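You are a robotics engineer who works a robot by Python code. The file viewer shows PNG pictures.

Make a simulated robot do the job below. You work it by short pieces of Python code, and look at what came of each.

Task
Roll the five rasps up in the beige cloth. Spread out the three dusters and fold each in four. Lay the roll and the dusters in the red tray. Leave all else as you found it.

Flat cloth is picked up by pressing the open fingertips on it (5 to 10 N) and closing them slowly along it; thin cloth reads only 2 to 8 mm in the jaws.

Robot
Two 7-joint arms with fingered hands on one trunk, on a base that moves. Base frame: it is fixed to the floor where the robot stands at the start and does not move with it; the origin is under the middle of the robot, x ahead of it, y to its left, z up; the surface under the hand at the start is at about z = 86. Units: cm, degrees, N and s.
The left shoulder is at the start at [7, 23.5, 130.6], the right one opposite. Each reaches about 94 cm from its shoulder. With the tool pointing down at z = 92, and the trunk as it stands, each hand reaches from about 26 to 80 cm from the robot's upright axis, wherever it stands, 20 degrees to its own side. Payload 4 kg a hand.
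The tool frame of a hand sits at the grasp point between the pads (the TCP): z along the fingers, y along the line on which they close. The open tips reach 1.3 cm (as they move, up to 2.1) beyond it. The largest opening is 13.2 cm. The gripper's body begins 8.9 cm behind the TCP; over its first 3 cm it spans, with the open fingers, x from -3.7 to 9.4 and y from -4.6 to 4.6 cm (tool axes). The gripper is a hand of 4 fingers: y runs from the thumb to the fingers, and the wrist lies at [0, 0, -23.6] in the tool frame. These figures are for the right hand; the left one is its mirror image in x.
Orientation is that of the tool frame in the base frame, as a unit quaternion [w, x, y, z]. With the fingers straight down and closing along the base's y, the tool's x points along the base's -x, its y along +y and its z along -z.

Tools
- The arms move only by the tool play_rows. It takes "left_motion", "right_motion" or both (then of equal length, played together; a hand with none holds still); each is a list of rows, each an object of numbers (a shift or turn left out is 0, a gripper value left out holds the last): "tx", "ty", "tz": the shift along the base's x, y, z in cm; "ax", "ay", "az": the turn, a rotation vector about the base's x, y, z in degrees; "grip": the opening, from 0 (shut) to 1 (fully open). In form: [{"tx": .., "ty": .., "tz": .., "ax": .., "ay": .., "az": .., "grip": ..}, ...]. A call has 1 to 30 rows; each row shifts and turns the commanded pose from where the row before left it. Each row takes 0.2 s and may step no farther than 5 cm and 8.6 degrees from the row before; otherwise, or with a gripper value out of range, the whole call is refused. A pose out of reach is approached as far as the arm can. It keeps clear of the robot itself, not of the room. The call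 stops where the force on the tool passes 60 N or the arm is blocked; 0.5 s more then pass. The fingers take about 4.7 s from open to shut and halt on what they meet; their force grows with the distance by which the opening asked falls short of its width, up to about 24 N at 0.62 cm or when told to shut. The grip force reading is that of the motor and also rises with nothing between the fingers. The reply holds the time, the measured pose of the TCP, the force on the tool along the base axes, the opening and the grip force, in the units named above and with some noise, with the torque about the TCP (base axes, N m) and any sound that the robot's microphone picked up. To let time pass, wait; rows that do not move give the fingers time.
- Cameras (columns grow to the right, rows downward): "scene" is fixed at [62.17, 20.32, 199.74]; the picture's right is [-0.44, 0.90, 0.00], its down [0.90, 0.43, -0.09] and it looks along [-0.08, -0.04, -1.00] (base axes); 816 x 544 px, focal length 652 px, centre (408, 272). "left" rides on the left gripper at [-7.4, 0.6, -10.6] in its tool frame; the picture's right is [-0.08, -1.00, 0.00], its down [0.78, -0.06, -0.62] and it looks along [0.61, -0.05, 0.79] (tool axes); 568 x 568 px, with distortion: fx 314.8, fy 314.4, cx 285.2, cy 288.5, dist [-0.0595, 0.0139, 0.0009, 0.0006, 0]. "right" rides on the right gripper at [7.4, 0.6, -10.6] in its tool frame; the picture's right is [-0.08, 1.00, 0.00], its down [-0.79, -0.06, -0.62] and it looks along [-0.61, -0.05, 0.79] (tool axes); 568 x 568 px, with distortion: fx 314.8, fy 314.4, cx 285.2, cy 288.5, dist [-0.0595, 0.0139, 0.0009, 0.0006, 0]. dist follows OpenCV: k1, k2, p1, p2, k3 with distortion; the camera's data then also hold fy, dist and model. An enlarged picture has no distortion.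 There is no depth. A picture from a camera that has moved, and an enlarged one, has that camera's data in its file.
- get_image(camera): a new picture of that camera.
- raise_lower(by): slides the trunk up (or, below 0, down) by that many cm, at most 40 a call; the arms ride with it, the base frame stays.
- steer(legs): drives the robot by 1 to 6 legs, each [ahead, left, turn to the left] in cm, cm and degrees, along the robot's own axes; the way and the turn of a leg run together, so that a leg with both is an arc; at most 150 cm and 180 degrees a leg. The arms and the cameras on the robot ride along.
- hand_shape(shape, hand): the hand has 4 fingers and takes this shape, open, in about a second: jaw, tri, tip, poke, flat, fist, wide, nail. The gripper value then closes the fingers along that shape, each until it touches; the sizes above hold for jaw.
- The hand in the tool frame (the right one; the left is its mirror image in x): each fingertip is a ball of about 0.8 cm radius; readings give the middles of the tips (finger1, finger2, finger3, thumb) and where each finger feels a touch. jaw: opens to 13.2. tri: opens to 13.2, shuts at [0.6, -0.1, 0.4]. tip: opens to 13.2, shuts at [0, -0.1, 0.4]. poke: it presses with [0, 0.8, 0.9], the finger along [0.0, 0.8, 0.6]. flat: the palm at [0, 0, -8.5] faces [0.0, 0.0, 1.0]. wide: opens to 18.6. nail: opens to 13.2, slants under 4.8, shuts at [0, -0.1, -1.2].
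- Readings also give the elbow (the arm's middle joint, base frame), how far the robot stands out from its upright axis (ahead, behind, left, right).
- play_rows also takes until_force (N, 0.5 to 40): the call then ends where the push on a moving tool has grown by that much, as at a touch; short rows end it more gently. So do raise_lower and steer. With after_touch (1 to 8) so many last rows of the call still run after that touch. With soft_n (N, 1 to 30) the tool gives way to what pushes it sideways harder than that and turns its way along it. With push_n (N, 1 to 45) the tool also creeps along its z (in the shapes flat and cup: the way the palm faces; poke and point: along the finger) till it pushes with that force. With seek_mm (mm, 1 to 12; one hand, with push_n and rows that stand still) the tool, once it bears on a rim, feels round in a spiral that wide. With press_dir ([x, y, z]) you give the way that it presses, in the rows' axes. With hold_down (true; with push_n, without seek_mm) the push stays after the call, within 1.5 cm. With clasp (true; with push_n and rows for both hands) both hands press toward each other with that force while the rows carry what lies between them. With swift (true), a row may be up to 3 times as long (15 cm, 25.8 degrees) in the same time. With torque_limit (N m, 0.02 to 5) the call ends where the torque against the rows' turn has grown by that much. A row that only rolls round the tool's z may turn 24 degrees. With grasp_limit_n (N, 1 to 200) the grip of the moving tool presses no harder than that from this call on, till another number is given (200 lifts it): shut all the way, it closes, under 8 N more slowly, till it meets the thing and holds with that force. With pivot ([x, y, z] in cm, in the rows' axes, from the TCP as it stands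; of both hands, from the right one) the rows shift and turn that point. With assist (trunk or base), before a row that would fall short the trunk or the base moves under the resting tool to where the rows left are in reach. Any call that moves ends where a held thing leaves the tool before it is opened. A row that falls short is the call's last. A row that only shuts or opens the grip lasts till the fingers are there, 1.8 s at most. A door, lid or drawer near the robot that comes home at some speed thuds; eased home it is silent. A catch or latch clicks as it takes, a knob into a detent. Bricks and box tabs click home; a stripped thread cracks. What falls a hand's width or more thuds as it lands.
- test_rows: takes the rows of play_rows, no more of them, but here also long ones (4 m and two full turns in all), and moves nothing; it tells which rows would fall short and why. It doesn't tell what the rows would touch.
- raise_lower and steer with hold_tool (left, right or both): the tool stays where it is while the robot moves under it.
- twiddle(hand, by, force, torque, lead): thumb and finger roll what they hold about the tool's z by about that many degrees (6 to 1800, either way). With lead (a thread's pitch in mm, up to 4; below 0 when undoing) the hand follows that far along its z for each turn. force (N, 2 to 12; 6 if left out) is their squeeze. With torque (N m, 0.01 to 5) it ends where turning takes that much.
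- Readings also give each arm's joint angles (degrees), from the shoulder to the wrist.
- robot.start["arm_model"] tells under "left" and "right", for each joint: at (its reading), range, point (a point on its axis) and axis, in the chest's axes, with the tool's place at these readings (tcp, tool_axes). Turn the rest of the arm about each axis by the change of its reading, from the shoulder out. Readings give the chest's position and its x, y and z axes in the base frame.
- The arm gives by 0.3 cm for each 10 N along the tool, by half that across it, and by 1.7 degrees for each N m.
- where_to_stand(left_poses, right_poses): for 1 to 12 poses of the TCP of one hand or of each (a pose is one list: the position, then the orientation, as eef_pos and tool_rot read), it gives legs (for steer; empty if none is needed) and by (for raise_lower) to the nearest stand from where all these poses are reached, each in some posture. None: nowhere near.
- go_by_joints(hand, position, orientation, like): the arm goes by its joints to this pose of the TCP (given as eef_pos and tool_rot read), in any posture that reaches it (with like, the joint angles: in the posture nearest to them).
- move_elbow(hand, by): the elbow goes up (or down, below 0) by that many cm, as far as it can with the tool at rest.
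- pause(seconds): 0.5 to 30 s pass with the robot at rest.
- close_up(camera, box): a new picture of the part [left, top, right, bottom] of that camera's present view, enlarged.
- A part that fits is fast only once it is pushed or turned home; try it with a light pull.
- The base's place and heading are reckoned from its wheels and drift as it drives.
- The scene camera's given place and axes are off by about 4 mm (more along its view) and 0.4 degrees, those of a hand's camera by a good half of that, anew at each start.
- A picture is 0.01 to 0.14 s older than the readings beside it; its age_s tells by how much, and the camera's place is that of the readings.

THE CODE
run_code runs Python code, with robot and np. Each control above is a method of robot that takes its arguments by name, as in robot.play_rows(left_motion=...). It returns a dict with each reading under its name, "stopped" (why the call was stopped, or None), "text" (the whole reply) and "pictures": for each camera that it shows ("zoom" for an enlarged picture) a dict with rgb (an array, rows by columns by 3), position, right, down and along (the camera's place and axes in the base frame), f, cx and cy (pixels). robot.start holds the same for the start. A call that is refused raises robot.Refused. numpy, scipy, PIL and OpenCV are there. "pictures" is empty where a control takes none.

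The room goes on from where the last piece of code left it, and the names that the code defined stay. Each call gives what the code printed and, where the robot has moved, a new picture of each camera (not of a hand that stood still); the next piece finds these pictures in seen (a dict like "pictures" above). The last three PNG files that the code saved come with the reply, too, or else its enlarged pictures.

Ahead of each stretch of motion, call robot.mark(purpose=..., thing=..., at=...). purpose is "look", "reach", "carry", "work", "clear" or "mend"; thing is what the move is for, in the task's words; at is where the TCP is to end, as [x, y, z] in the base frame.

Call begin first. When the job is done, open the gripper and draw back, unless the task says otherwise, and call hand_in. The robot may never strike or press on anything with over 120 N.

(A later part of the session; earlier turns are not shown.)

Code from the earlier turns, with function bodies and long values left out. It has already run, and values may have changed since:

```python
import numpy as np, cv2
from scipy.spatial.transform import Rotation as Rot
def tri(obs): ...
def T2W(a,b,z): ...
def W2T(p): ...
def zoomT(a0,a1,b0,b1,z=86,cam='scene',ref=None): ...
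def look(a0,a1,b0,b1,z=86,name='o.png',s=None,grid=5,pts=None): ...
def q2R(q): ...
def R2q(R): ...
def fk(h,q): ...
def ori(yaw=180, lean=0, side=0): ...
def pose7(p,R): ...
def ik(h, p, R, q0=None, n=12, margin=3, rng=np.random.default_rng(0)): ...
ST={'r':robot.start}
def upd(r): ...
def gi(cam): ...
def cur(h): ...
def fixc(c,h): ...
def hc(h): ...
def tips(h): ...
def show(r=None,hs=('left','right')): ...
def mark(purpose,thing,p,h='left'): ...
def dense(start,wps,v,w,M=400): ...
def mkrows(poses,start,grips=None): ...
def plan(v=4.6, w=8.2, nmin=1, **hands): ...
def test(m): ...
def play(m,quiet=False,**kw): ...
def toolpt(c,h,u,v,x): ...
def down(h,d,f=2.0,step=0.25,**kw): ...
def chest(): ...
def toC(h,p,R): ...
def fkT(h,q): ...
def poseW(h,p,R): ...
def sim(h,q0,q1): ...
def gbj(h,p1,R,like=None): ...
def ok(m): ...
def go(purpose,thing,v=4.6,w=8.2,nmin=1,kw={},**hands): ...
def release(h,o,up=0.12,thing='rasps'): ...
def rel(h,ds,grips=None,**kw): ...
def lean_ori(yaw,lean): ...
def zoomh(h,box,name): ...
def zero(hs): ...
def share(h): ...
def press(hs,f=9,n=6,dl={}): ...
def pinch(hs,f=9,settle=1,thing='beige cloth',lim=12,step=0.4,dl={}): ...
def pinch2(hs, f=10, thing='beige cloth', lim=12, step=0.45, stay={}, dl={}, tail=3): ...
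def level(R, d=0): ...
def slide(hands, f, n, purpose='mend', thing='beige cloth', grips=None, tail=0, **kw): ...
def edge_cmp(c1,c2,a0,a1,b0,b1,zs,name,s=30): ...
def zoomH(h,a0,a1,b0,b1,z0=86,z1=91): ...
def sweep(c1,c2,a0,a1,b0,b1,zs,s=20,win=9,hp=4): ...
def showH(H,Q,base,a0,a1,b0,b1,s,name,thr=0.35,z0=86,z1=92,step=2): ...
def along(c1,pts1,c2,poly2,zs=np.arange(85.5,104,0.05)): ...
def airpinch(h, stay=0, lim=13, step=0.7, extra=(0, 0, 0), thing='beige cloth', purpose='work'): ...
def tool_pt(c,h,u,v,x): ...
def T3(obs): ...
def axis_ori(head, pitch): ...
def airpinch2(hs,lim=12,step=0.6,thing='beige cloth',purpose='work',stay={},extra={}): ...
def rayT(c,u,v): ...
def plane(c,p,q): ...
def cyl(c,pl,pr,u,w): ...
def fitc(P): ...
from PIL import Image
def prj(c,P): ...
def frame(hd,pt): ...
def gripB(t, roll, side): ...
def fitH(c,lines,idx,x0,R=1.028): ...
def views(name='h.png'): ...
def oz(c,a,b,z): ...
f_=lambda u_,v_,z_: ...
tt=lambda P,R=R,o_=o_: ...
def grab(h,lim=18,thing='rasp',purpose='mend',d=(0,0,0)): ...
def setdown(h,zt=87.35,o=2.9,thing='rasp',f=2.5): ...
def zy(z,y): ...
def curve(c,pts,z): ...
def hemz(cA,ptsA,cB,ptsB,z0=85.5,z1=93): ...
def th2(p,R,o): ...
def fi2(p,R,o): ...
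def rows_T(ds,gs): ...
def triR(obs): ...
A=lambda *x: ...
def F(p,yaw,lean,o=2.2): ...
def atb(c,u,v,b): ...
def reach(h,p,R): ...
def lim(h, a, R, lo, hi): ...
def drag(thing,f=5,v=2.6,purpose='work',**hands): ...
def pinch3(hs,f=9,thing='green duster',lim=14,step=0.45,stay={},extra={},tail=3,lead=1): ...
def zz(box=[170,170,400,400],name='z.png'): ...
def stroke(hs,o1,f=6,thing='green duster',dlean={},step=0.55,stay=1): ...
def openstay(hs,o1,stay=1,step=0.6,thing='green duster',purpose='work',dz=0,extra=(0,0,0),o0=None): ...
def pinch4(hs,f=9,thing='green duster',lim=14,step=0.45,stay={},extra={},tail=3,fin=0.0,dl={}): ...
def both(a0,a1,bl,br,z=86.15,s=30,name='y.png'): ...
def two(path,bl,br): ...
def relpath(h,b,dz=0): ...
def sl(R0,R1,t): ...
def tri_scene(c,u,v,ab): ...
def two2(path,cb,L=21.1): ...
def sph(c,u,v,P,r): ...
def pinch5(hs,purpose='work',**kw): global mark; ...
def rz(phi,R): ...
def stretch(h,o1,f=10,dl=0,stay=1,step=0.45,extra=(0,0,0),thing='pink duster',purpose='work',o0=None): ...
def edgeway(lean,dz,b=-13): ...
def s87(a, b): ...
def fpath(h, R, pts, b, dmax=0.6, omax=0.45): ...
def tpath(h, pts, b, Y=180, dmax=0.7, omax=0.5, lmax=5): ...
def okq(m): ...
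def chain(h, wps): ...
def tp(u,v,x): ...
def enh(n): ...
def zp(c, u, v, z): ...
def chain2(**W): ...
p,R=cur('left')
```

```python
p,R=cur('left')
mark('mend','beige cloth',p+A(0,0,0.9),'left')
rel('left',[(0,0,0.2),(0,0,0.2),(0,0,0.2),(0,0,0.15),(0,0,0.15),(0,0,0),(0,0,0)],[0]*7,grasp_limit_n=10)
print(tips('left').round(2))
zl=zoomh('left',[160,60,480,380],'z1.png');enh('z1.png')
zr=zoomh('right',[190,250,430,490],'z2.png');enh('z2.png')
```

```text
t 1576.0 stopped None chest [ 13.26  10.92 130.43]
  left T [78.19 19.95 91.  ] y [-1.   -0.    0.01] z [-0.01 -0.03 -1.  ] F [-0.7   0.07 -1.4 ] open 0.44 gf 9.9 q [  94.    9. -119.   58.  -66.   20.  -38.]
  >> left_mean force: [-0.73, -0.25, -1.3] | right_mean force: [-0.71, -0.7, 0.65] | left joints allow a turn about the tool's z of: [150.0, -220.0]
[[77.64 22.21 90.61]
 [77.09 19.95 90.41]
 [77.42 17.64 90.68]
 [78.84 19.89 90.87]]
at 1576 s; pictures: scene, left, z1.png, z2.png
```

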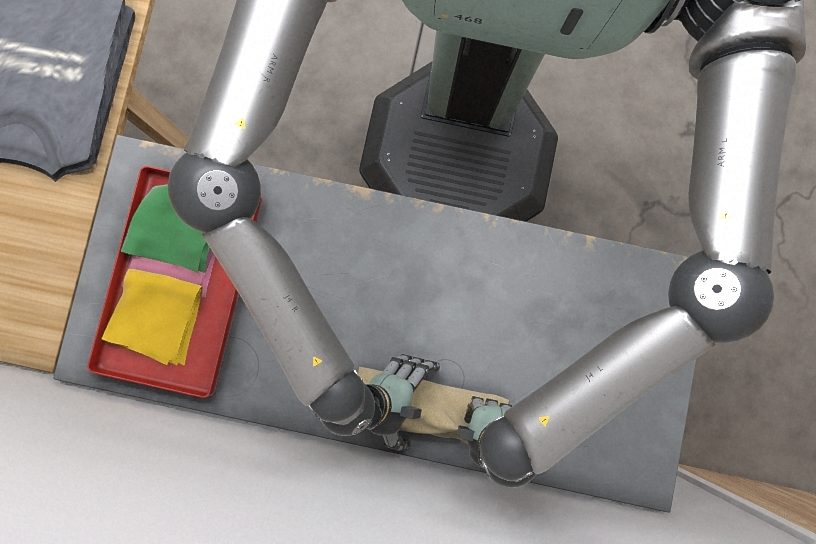

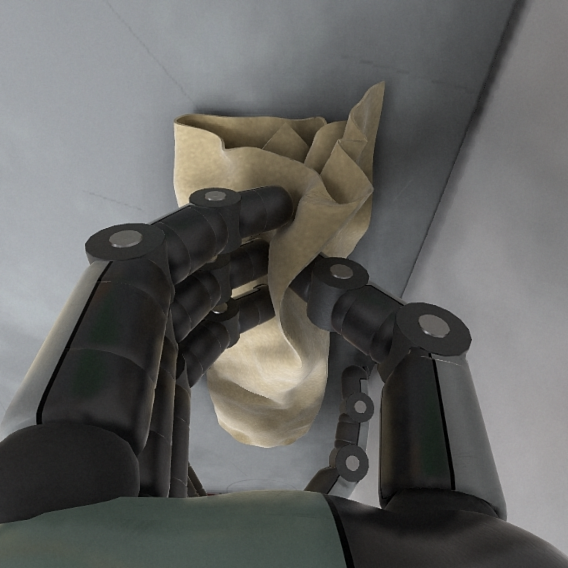

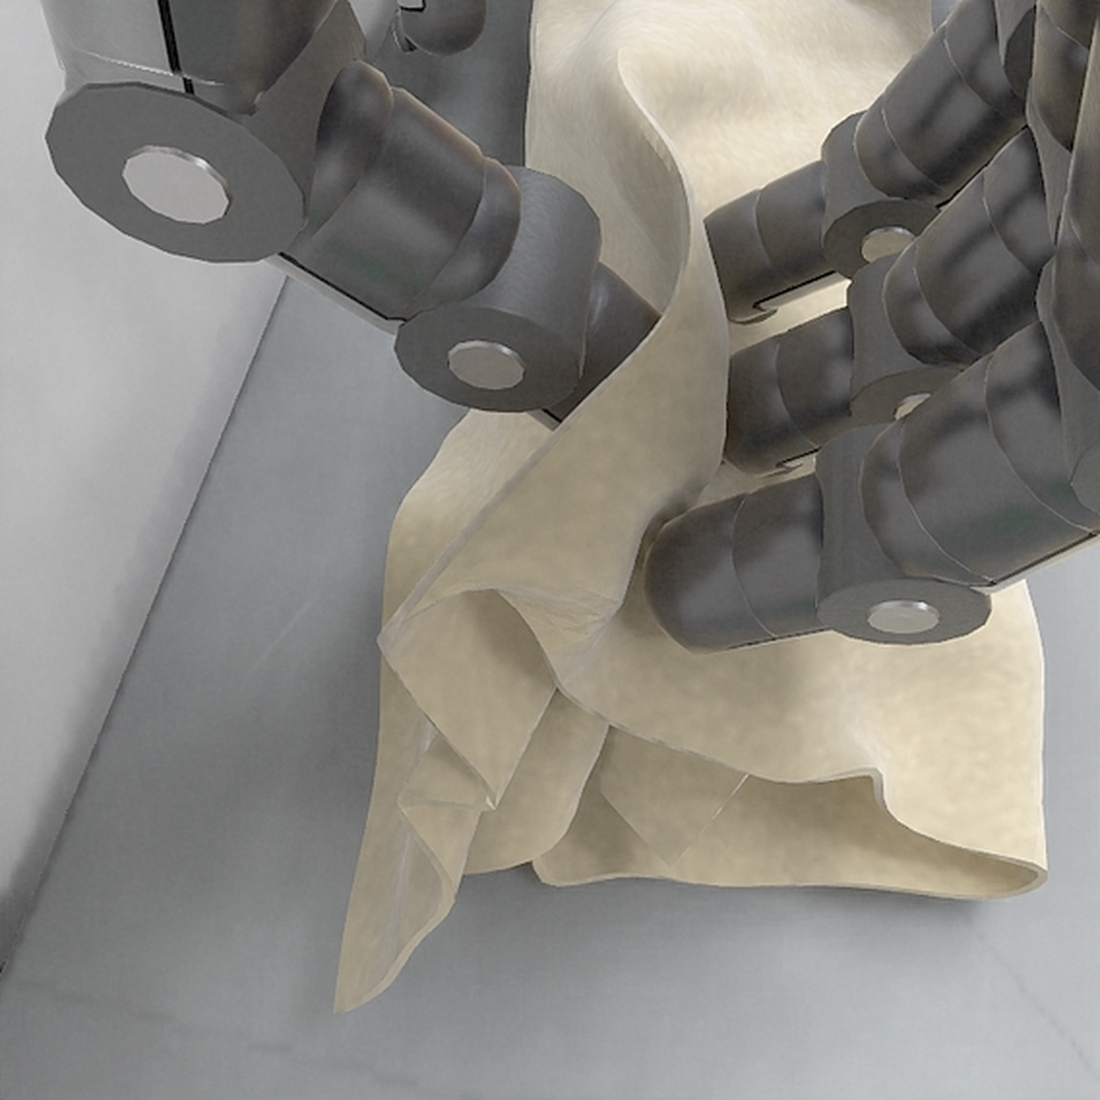

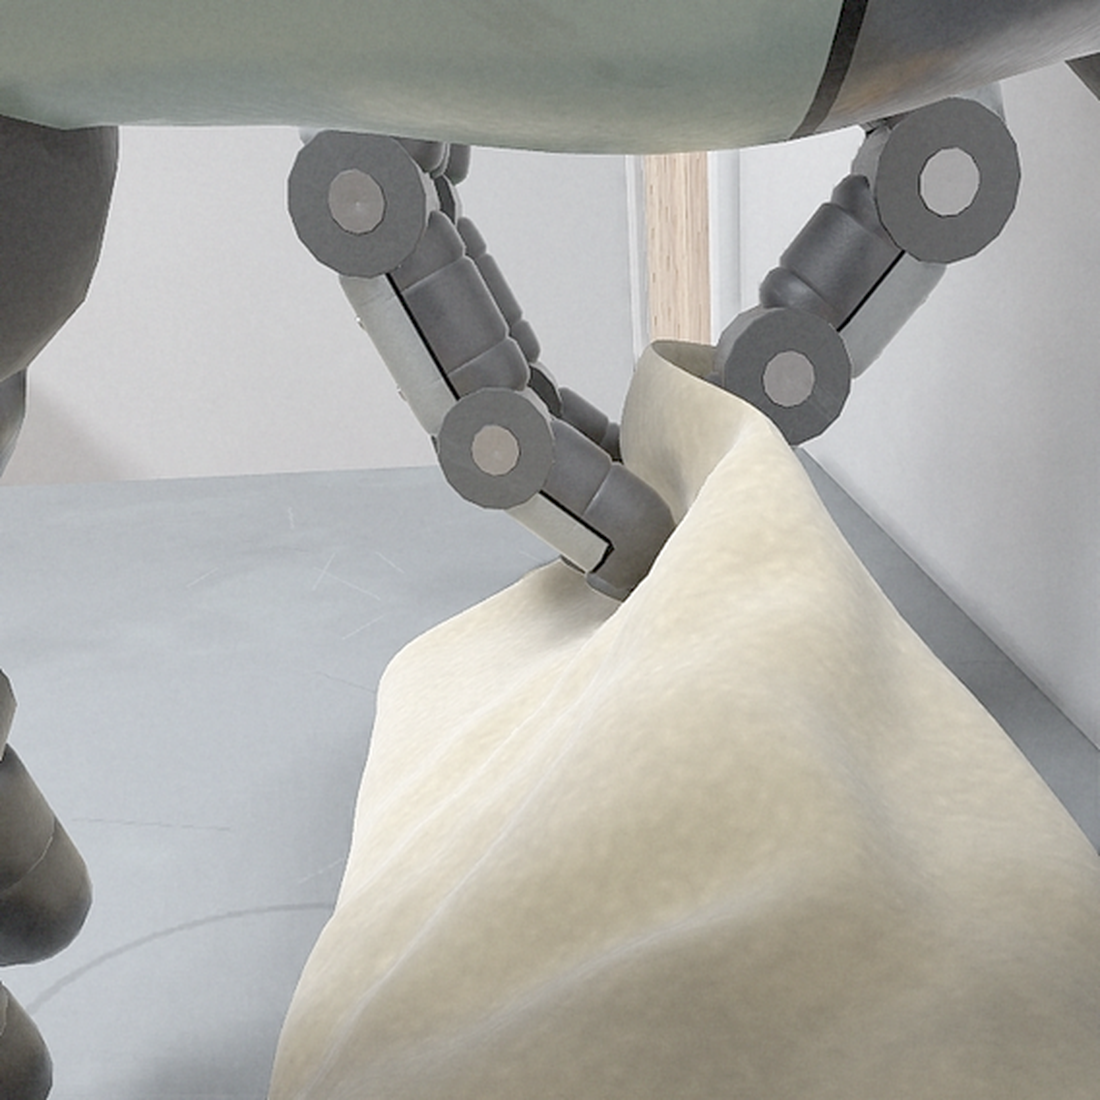

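```python
p,R=cur('left')
mark('mend','beige cloth',p+A(-1,0,2.5),'left')
rel('left',[(-0.15,0,0.35),(-0.2,0,0.5),(-0.2,0,0.5),(-0.2,0,0.5),(-0.15,0,0.4),(-0.1,0,0.25),(0,0,0),(0,0,0),(0,0,0)],grasp_limit_n=15)
print(tips('left').round(2))
zl=zoomh('left',[160,60,480,380],'z1.png');enh('z1.png')
zr=zoomh('right',[150,200,470,520],'z2.png');enh('z2.png')
look(66,88,-6,30,z=88,name='o1.png',grid=2)
```

```text
t 1578.0 stopped None chest [ 13.26  10.92 130.58]
  left T [77.15 19.91 93.49] y [-1.    0.    0.01] z [-0.01 -0.03 -1.  ] F [-0.39 -0.32 -2.8 ] open 0.0 gf 15.4 q [  98.   11. -119.   64.  -67.   20.  -35.]
  >> left_mean force: [-0.5, -0.12, -2.8] | right_mean force: [-0.68, -0.89, 0.27] | left joints allow a turn about the tool's z of: [150.0, -220.0]
[[77.21 22.21 93.22]
 [75.83 19.89 92.77]
 [77.08 17.66 93.28]
 [77.59 19.87 93.35]]
at 1578 s; pictures: scene, left, z1.png, z2.png, o1.png
```

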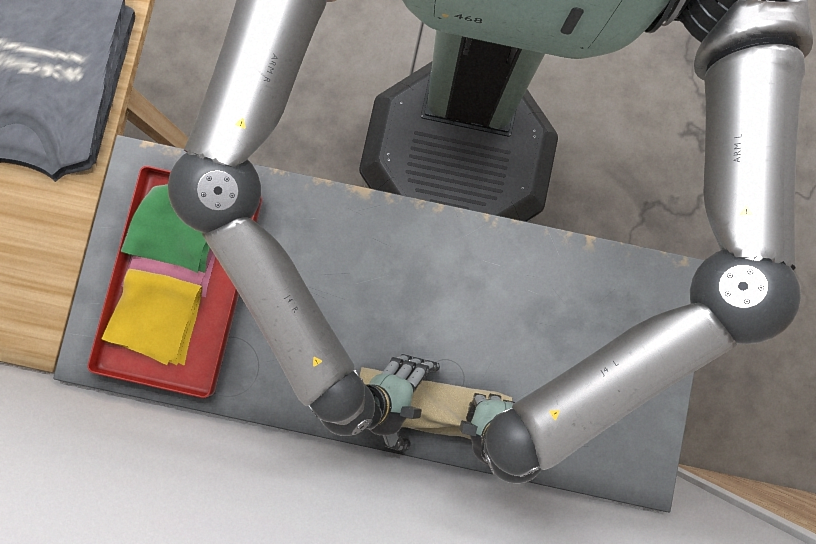

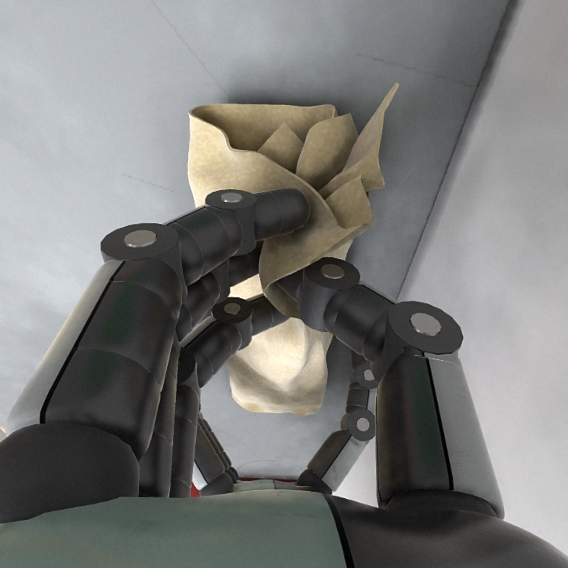

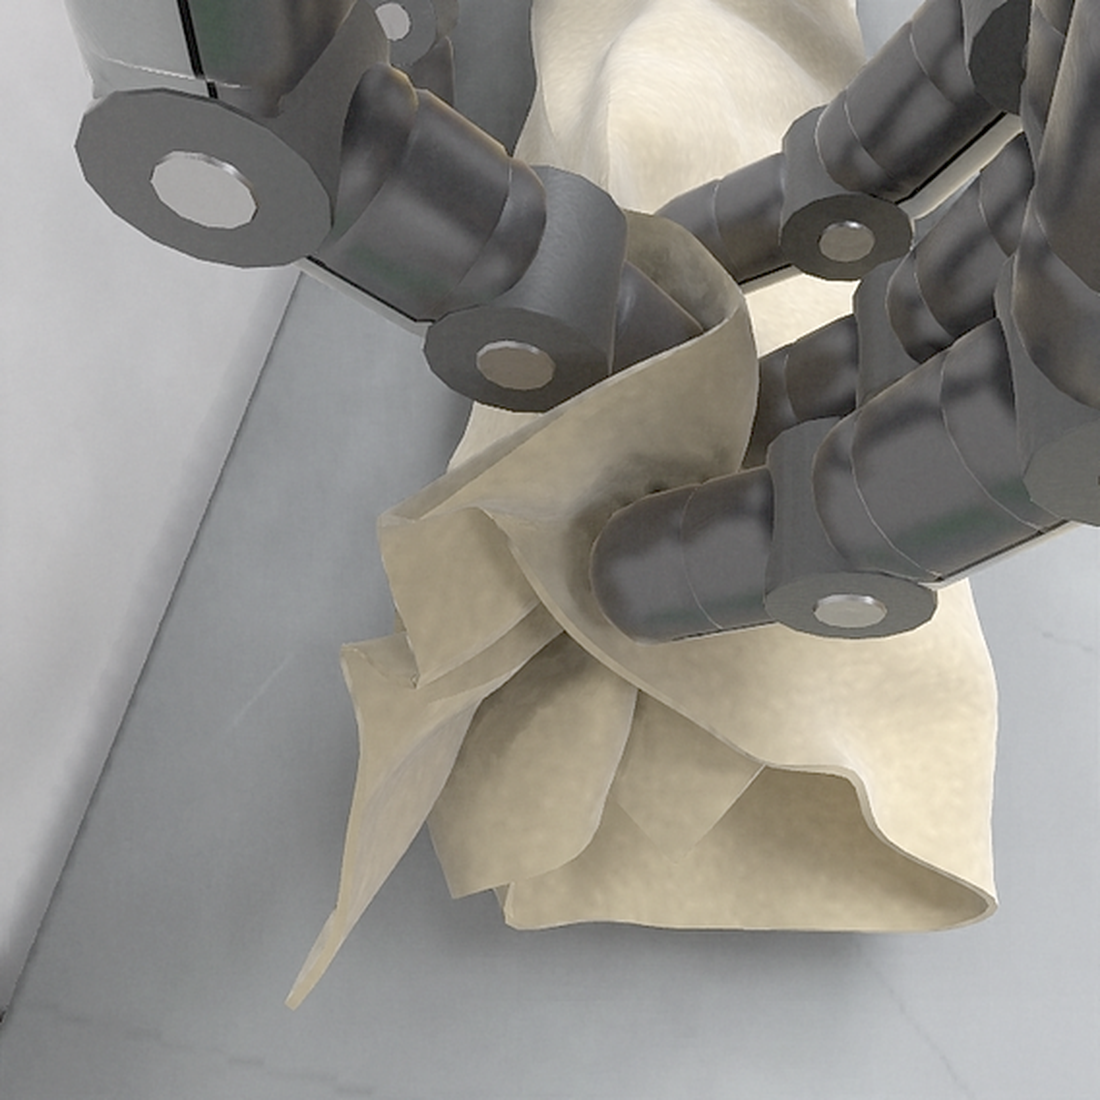

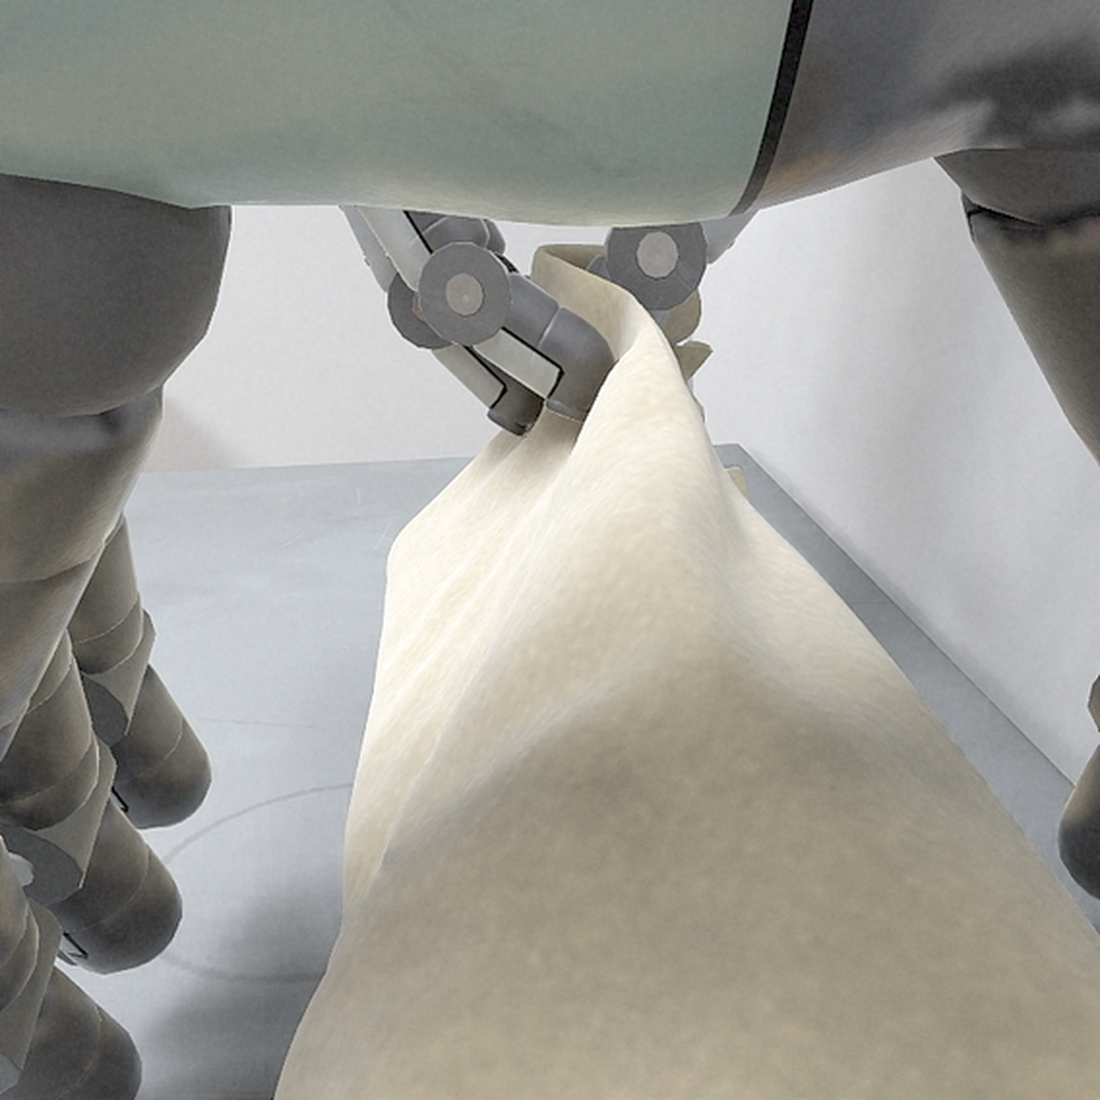

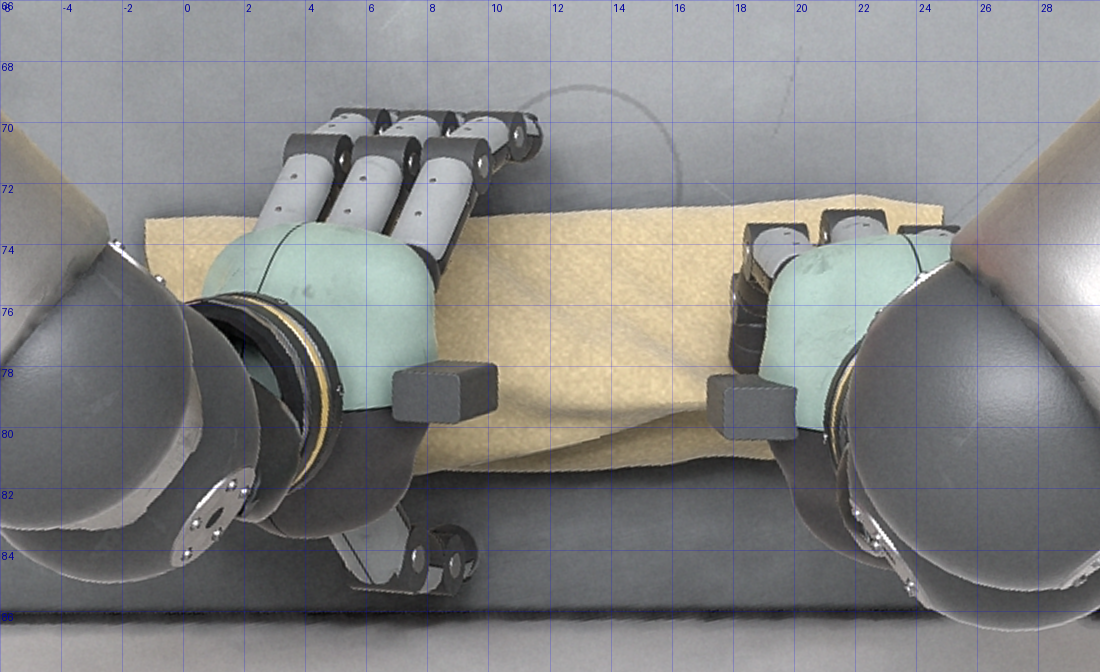

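```python
p,R=cur('left')
wl=[(A(77.1,19.5,97.6),R,None)]
wr=[(A(77.2,11.3,88.5),ori(180,0,22),None)]
m=plan(v=0.6,w=3,left=wl,right=wr);print(okq(m))
for k in m: m[k]+= [{'tz':0}]*3
mark('mend','roll of rasps',wl[-1][0],'left');play(m)
print(tips('left').round(2),tips('right').round(2))
zl=zoomh('left',[160,60,480,380],'z1.png');enh('z1.png')
r_=hc('right');Image.fromarray(r_['rgb']).rotate(180).resize((1000,1000),Image.LANCZOS).save('z2.png')
look(66,88,-6,30,z=89,name='o1.png',grid=2)
```

```text
True
t 1580.6 stopped None chest [ 13.27  10.94 130.58]
  left T [77.16 19.54 97.61] y [-1.   -0.    0.01] z [-0.01 -0.03 -1.  ] F [-0.68  0.16 -3.2 ] open 0.0 gf 14.8 q [ 102.   11. -117.   66.  -70.   22.  -34.]
  right T [77.18 11.27 88.5 ] y [-1. -0.  0.] z [-0.    0.37 -0.93] F [ 0.   -0.41  0.3 ] open 11.58 gf 0.0 q [  87.    9. -112.   59.  -51.   22.  -32.]
  >> left_mean force: [-0.59, -0.1, -3.09] | right_mean force: [0.01, -0.31, 0.35] | left joints allow a turn about the tool's z of: [150.0, -210.0] | right joints allow a turn about the tool's z of: [240.0, -170.0]
[[77.21 21.83 97.34]
 [75.84 19.52 96.89]
 [77.12 17.21 97.49]
 [77.61 19.5  97.47]] [[70.49  9.29 87.15]
 [70.62 11.39 88.03]
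 [70.53 13.55 88.89]
 [84.14 11.4  88.23]]
at 1581 s; pictures: scene, right, left, z1.png, z2.png, o1.png
```

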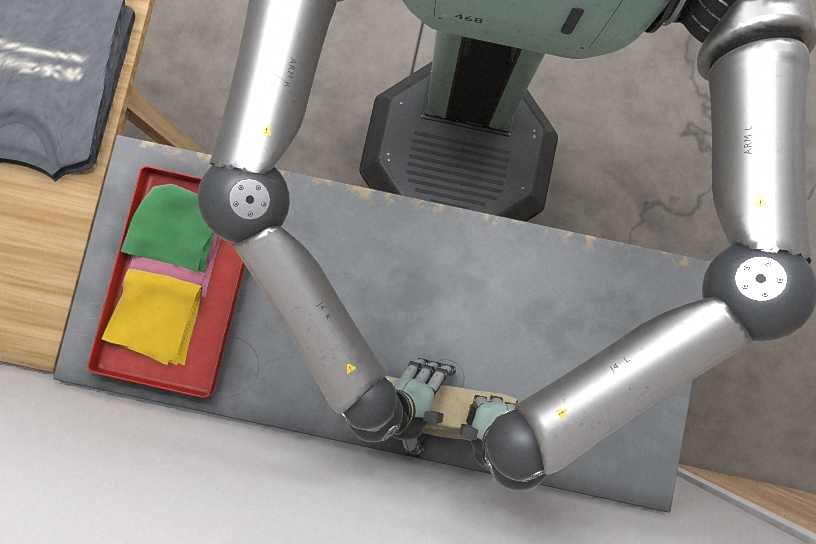

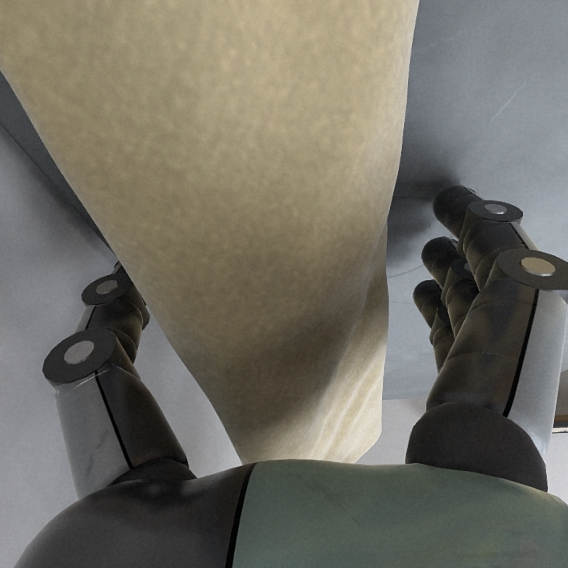

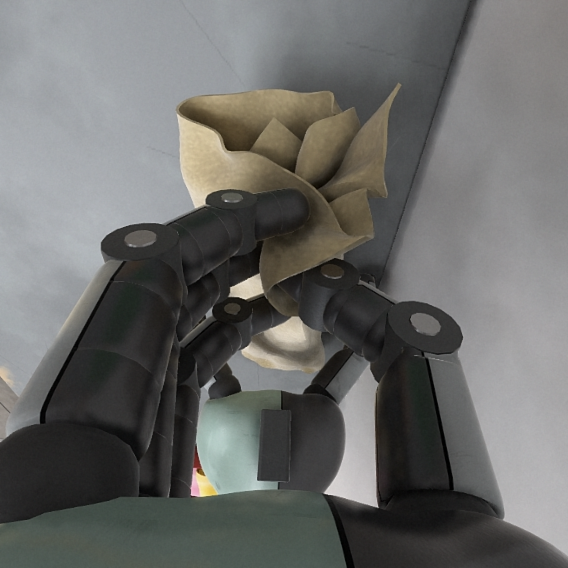

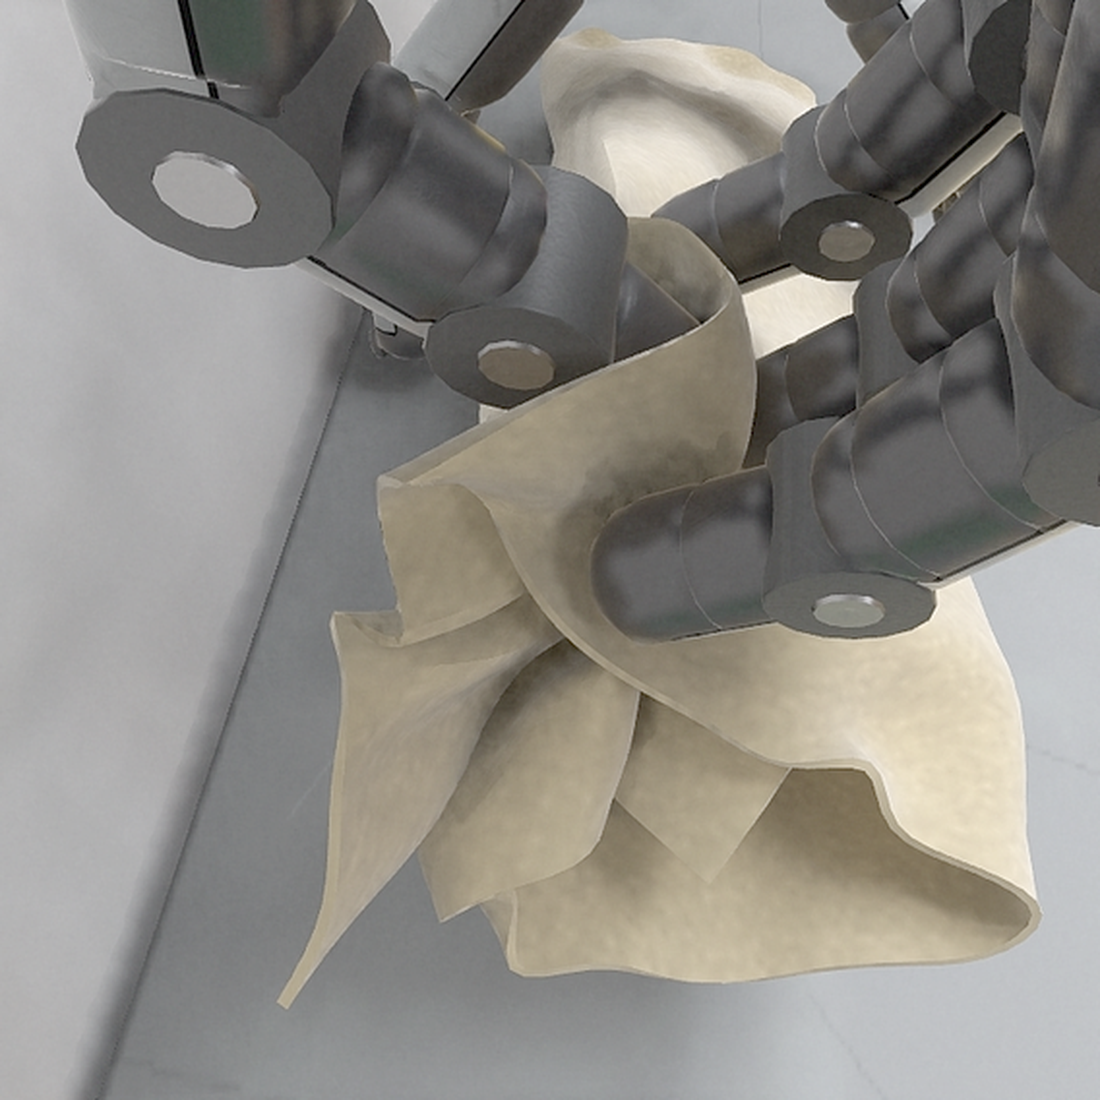

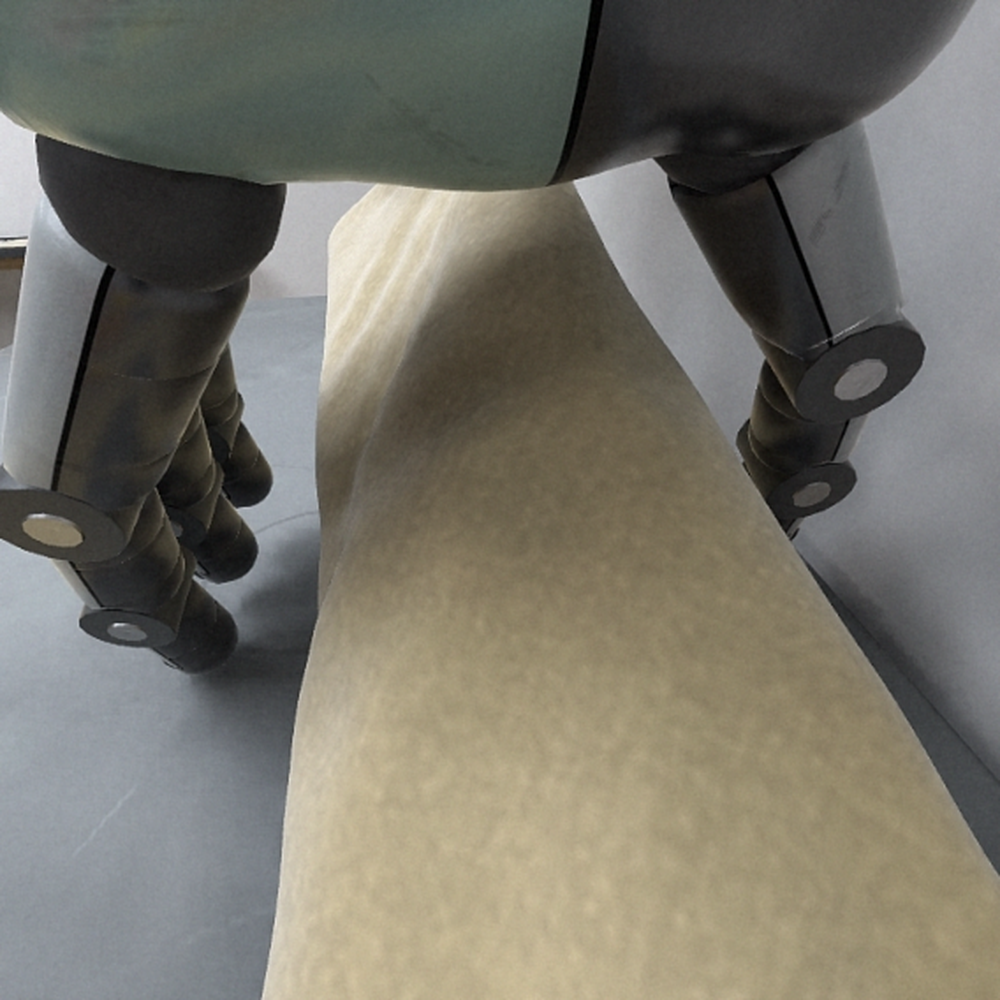

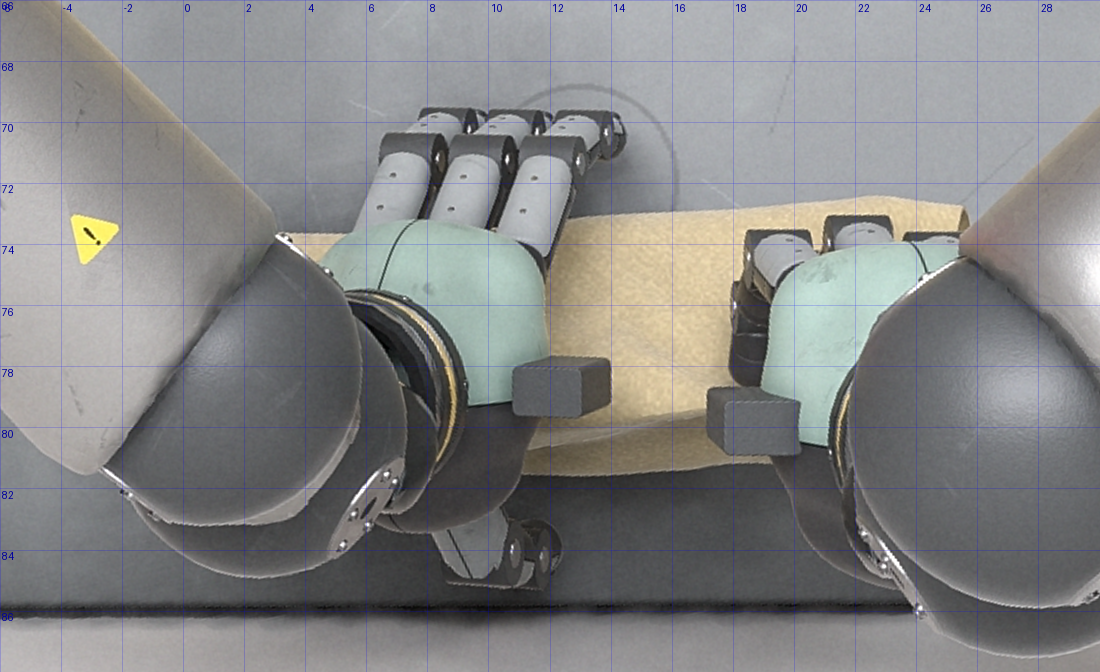

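```python
p,R=cur('left');Rr1=ori(180,0,24)
wl=[(A(77.15,19.4,99.6),R,None)]
wr=[(A(77.15,14.2,88.5),Rr1,None)]
m=plan(v=0.6,w=3,left=wl,right=wr);print(okq(m))
mark('mend','roll of rasps',wr[-1][0],'right');play(m,until_force=5)
N=14
poses=[(A(77.15,14.2,88.5),Rr1)]*N
g=[float(x) for x in np.linspace(11.1,4.6,N)]
m={'right_motion':mkrows(poses,cur('right'),g)}
play(m,grasp_limit_n=14);show(ST['r'],['left'])
print(tips('left').round(2),tips('right').round(2))
zl=zoomh('left',[160,60,480,380],'z1.png');enh('z1.png')
r_=hc('right');Image.fromarray(r_['rgb']).rotate(180).resize((1000,1000),Image.LANCZOS).save('z2.png')
look(66,88,-6,30,z=90,name='o1.png',grid=2)
```

```text
True
t 1583.0 stopped None chest [ 13.26  10.96 130.58]
  left T [77.16 19.37 99.61] y [-1.   -0.    0.01] z [-0.01 -0.03 -1.  ] F [-0.75  0.29 -3.1 ] open 0.0 gf 14.5 q [ 104.   11. -117.   66.  -72.   23.  -34.]
  right T [77.13 14.23 88.49] y [-1.  0. -0.] z [ 0.    0.41 -0.91] F [-0.51 -0.39  0.7 ] open 11.58 gf 0.0 q [  86.    6. -111.   57.  -49.   22.  -32.]
  >> left joints allow a turn about the tool's z of: [150.0, -210.0] | right joints allow a turn about the tool's z of: [240.0, -170.0]
t 1589.7 stopped None chest [ 13.27  10.96 130.58]
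  right T [77.11 14.16 88.54] y [-1. -0. -0.] z [-0.    0.41 -0.91] F [-0.6  -0.37  1.  ] open 3.38 gf 3.4 q [  86.    7. -111.   57.  -49.   22.  -32.]
  >> left_mean force: [-0.66, 0.01, -2.82] | right_mean force: [0.03, -0.29, 0.62] | right joints allow a turn about the tool's z of: [240.0, -170.0]
t 1589.7 stopped None chest [ 13.27  10.96 130.58]
  left T [77.18 19.37 99.63] y [-1.   -0.    0.01] z [-0.01 -0.03 -1.  ] F [-0.17  0.14 -2.3 ] open 0.0 gf 15.3 q [ 104.   11. -117.   66.  -72.   23.  -35.]
  >> left_mean force: [-0.66, 0.01, -2.82] | right_mean force: [0.03, -0.29, 0.62] | right joints allow a turn about the tool's z of: [240.0, -170.0]
[[77.23 21.66 99.36]
 [75.86 19.35 98.91]
 [77.14 17.04 99.51]
 [77.63 19.33 99.49]] [[74.61 12.32 87.2 ]
 [74.76 14.32 88.11]
 [74.52 16.44 89.03]
 [79.18 14.22 88.36]]
at 1590 s; pictures: scene, right, left, z1.png, z2.png, o1.png
```

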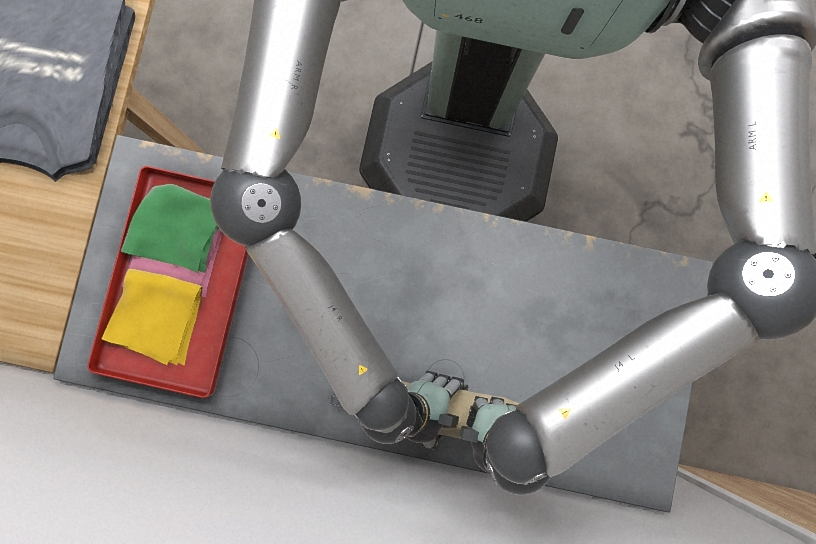

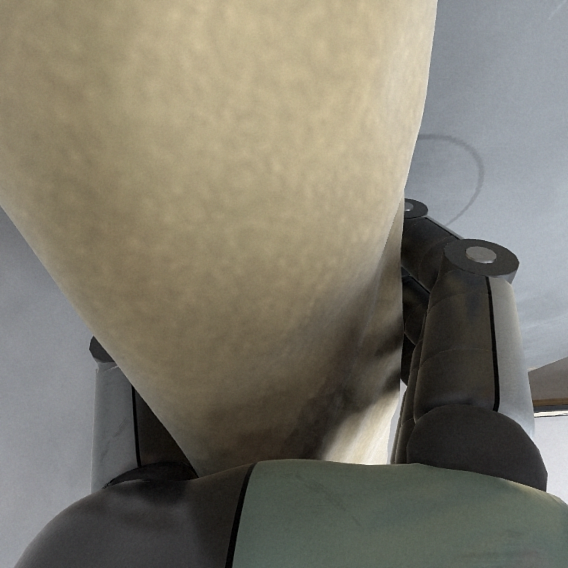

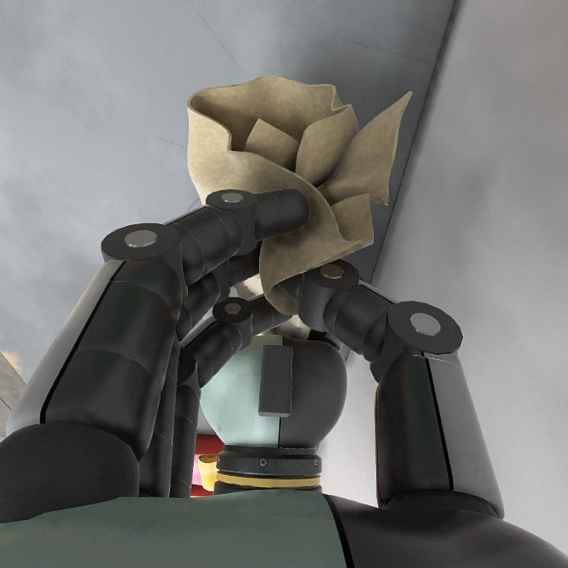

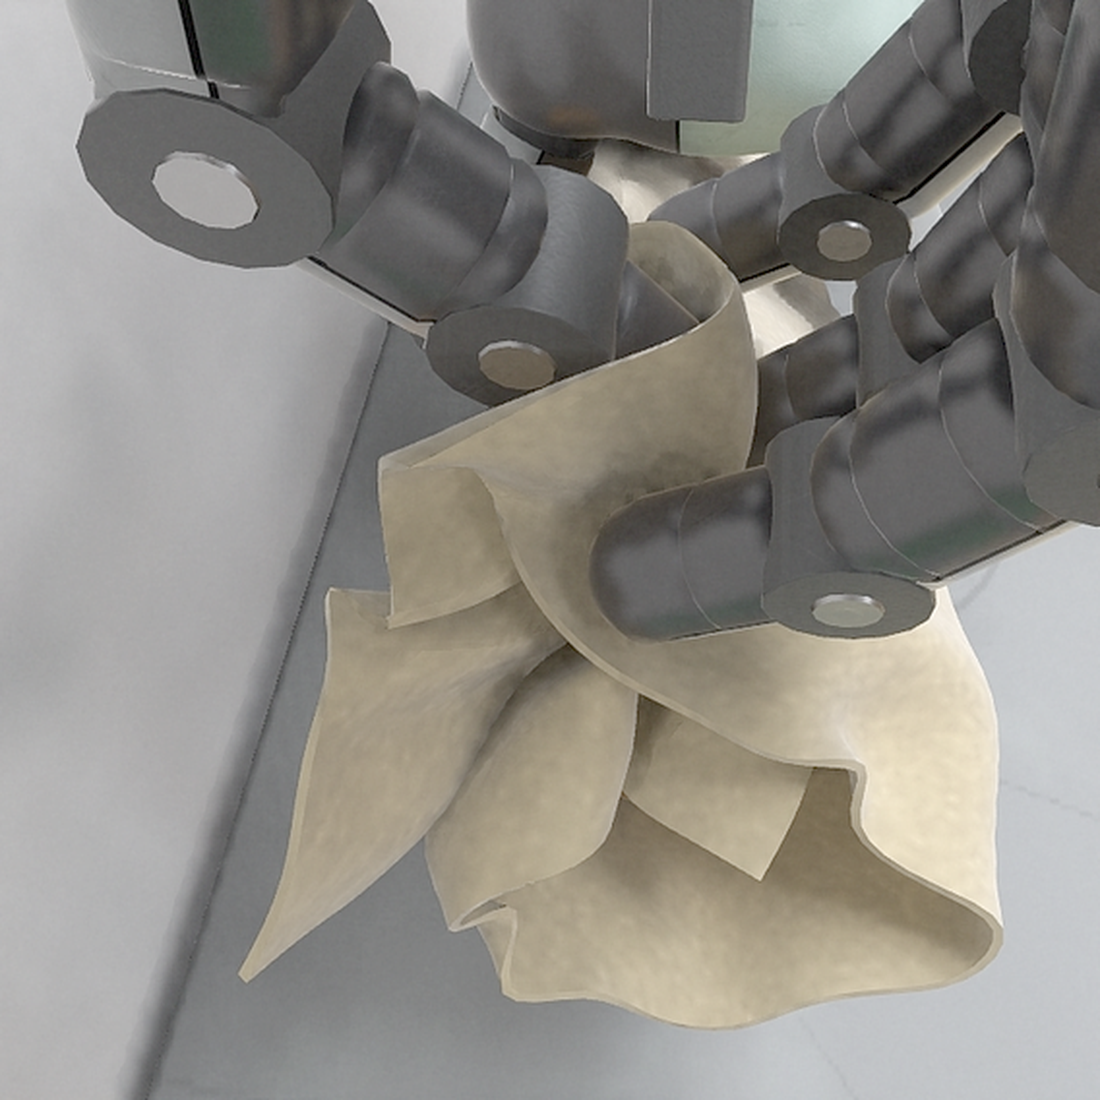

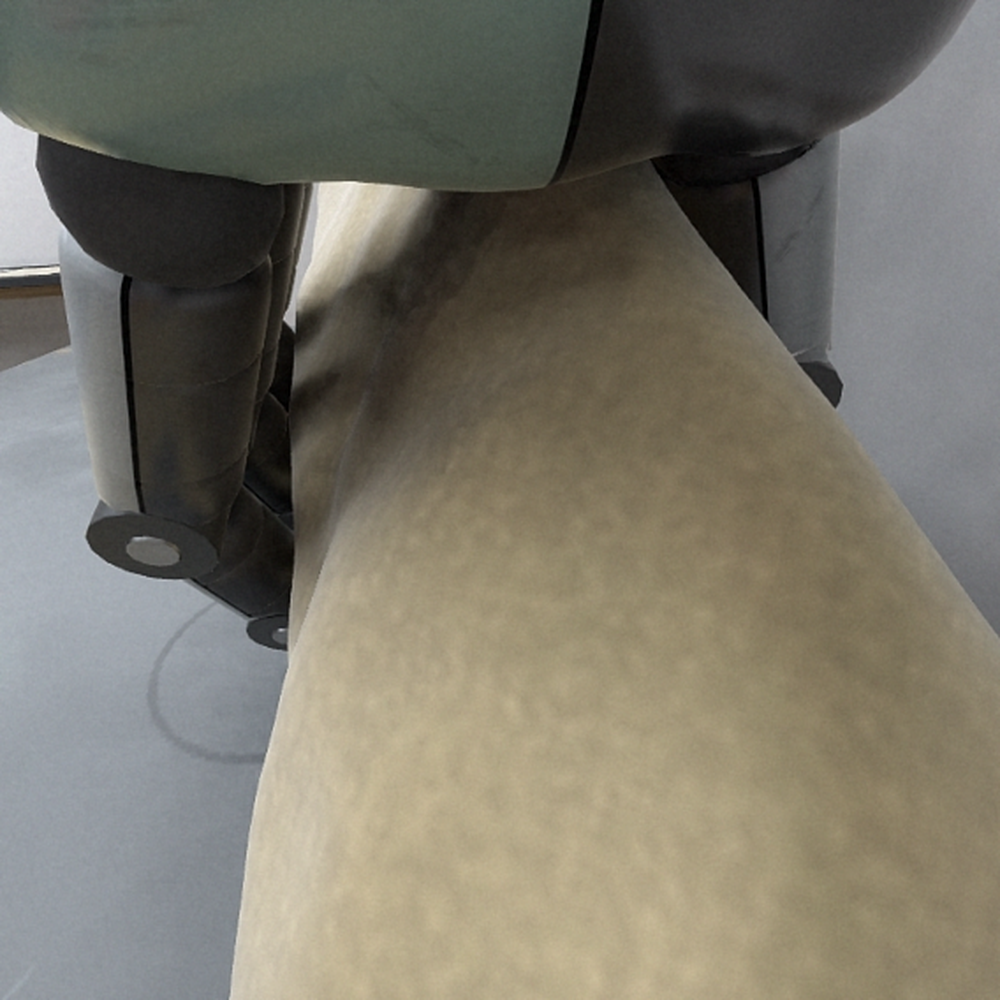

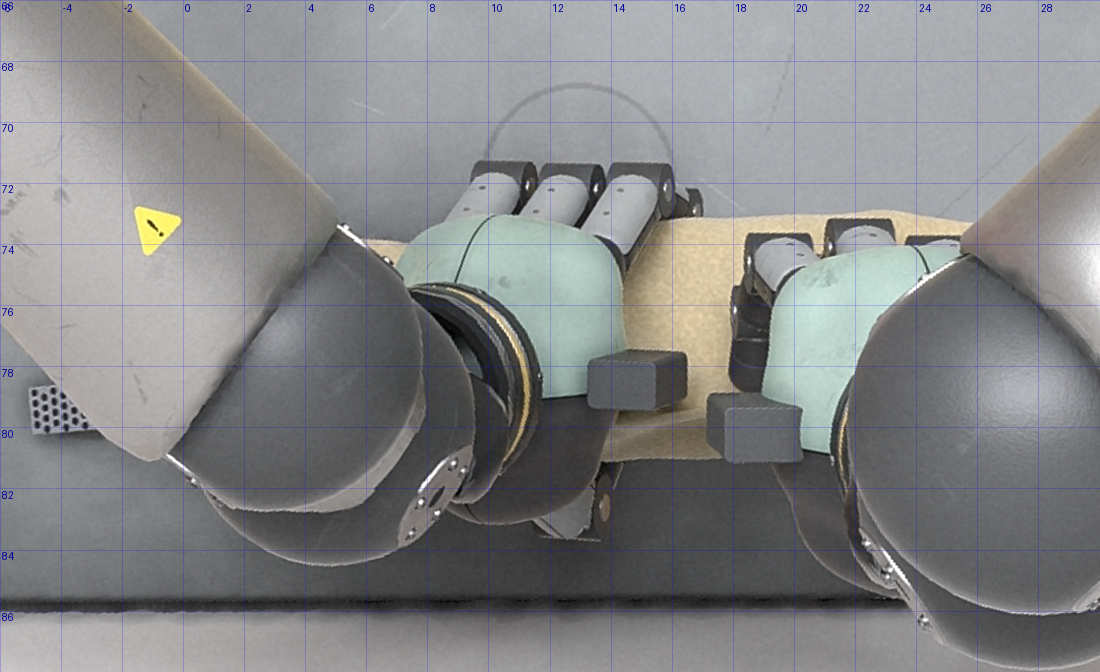

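```python
mark('mend','roll of rasps',cur('right')[0],'right')
rel('right',[(0,0,0)]*3,[1.6,1.3,1.3],grasp_limit_n=9)
print(tips('right').round(2))
r_=hc('right');Image.fromarray(r_['rgb']).rotate(180).resize((1000,1000),Image.LANCZOS).save('z2.png')
zl=zoomh('left',[160,60,480,380],'z1.png');enh('z1.png')
pL,RL=cur('left');pR,RR=cur('right')
def rig(ang,d):
    Q=Rot.from_euler('x',-ang,degrees=True).as_matrix()
    return (pR+Q@(pL-pR)+d,Q@RL,None),(pR+d,Q@RR,None)
W=[rig(8,A(0,0,0.3)),rig(16,A(0,0,0.7)),rig(22,A(0,0,1.0))]
print([(w[0][0].round(1),w[0][1][:,2].round(2),w[1][0].round(1),w[1][1][:,2].round(2)) for w in W])
m=plan(v=0.8,w=2.2,left=[w[0] for w in W],right=[w[1] for w in W]);print(len(m['left_motion']),okq(m))
```

```text
t 1590.9 stopped None chest [ 13.28  10.95 130.58]
  right T [77.16 14.12 88.5 ] y [-1.  0. -0.] z [ 0.    0.41 -0.91] F [-0.09 -0.8   1.  ] open 2.43 gf 9.3 q [  86.    7. -111.   57.  -49.   22.  -32.]
  >> left_mean force: [-0.36, 0.05, -1.87] | right_mean force: [-0.29, -0.46, 0.73] | right joints allow a turn about the tool's z of: [240.0, -170.0]
[[75.32 12.19 87.18]
 [75.35 14.27 88.14]
 [75.09 16.48 88.96]
 [78.64 14.14 88.41]]
[(array([77.2, 20.9, 99.1]), array([-0.01, -0.17, -0.99]), array([77.2, 14.1, 88.8]), array([ 0.  ,  0.28, -0.96])), (array([77.2, 22.2, 98.5]), array([-0.01, -0.3 , -0.95]), array([77.2, 14.1, 89.2]), array([ 0.  ,  0.14, -0.99])), (array([77.2, 23.2, 97.9]), array([-0.01, -0.4 , -0.92]), array([77.2, 14.1, 89.5]), array([ 0.  ,  0.04, -1.  ]))]
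13 True
at 1592 s; pictures: scene, right, z2.png, z1.png
```

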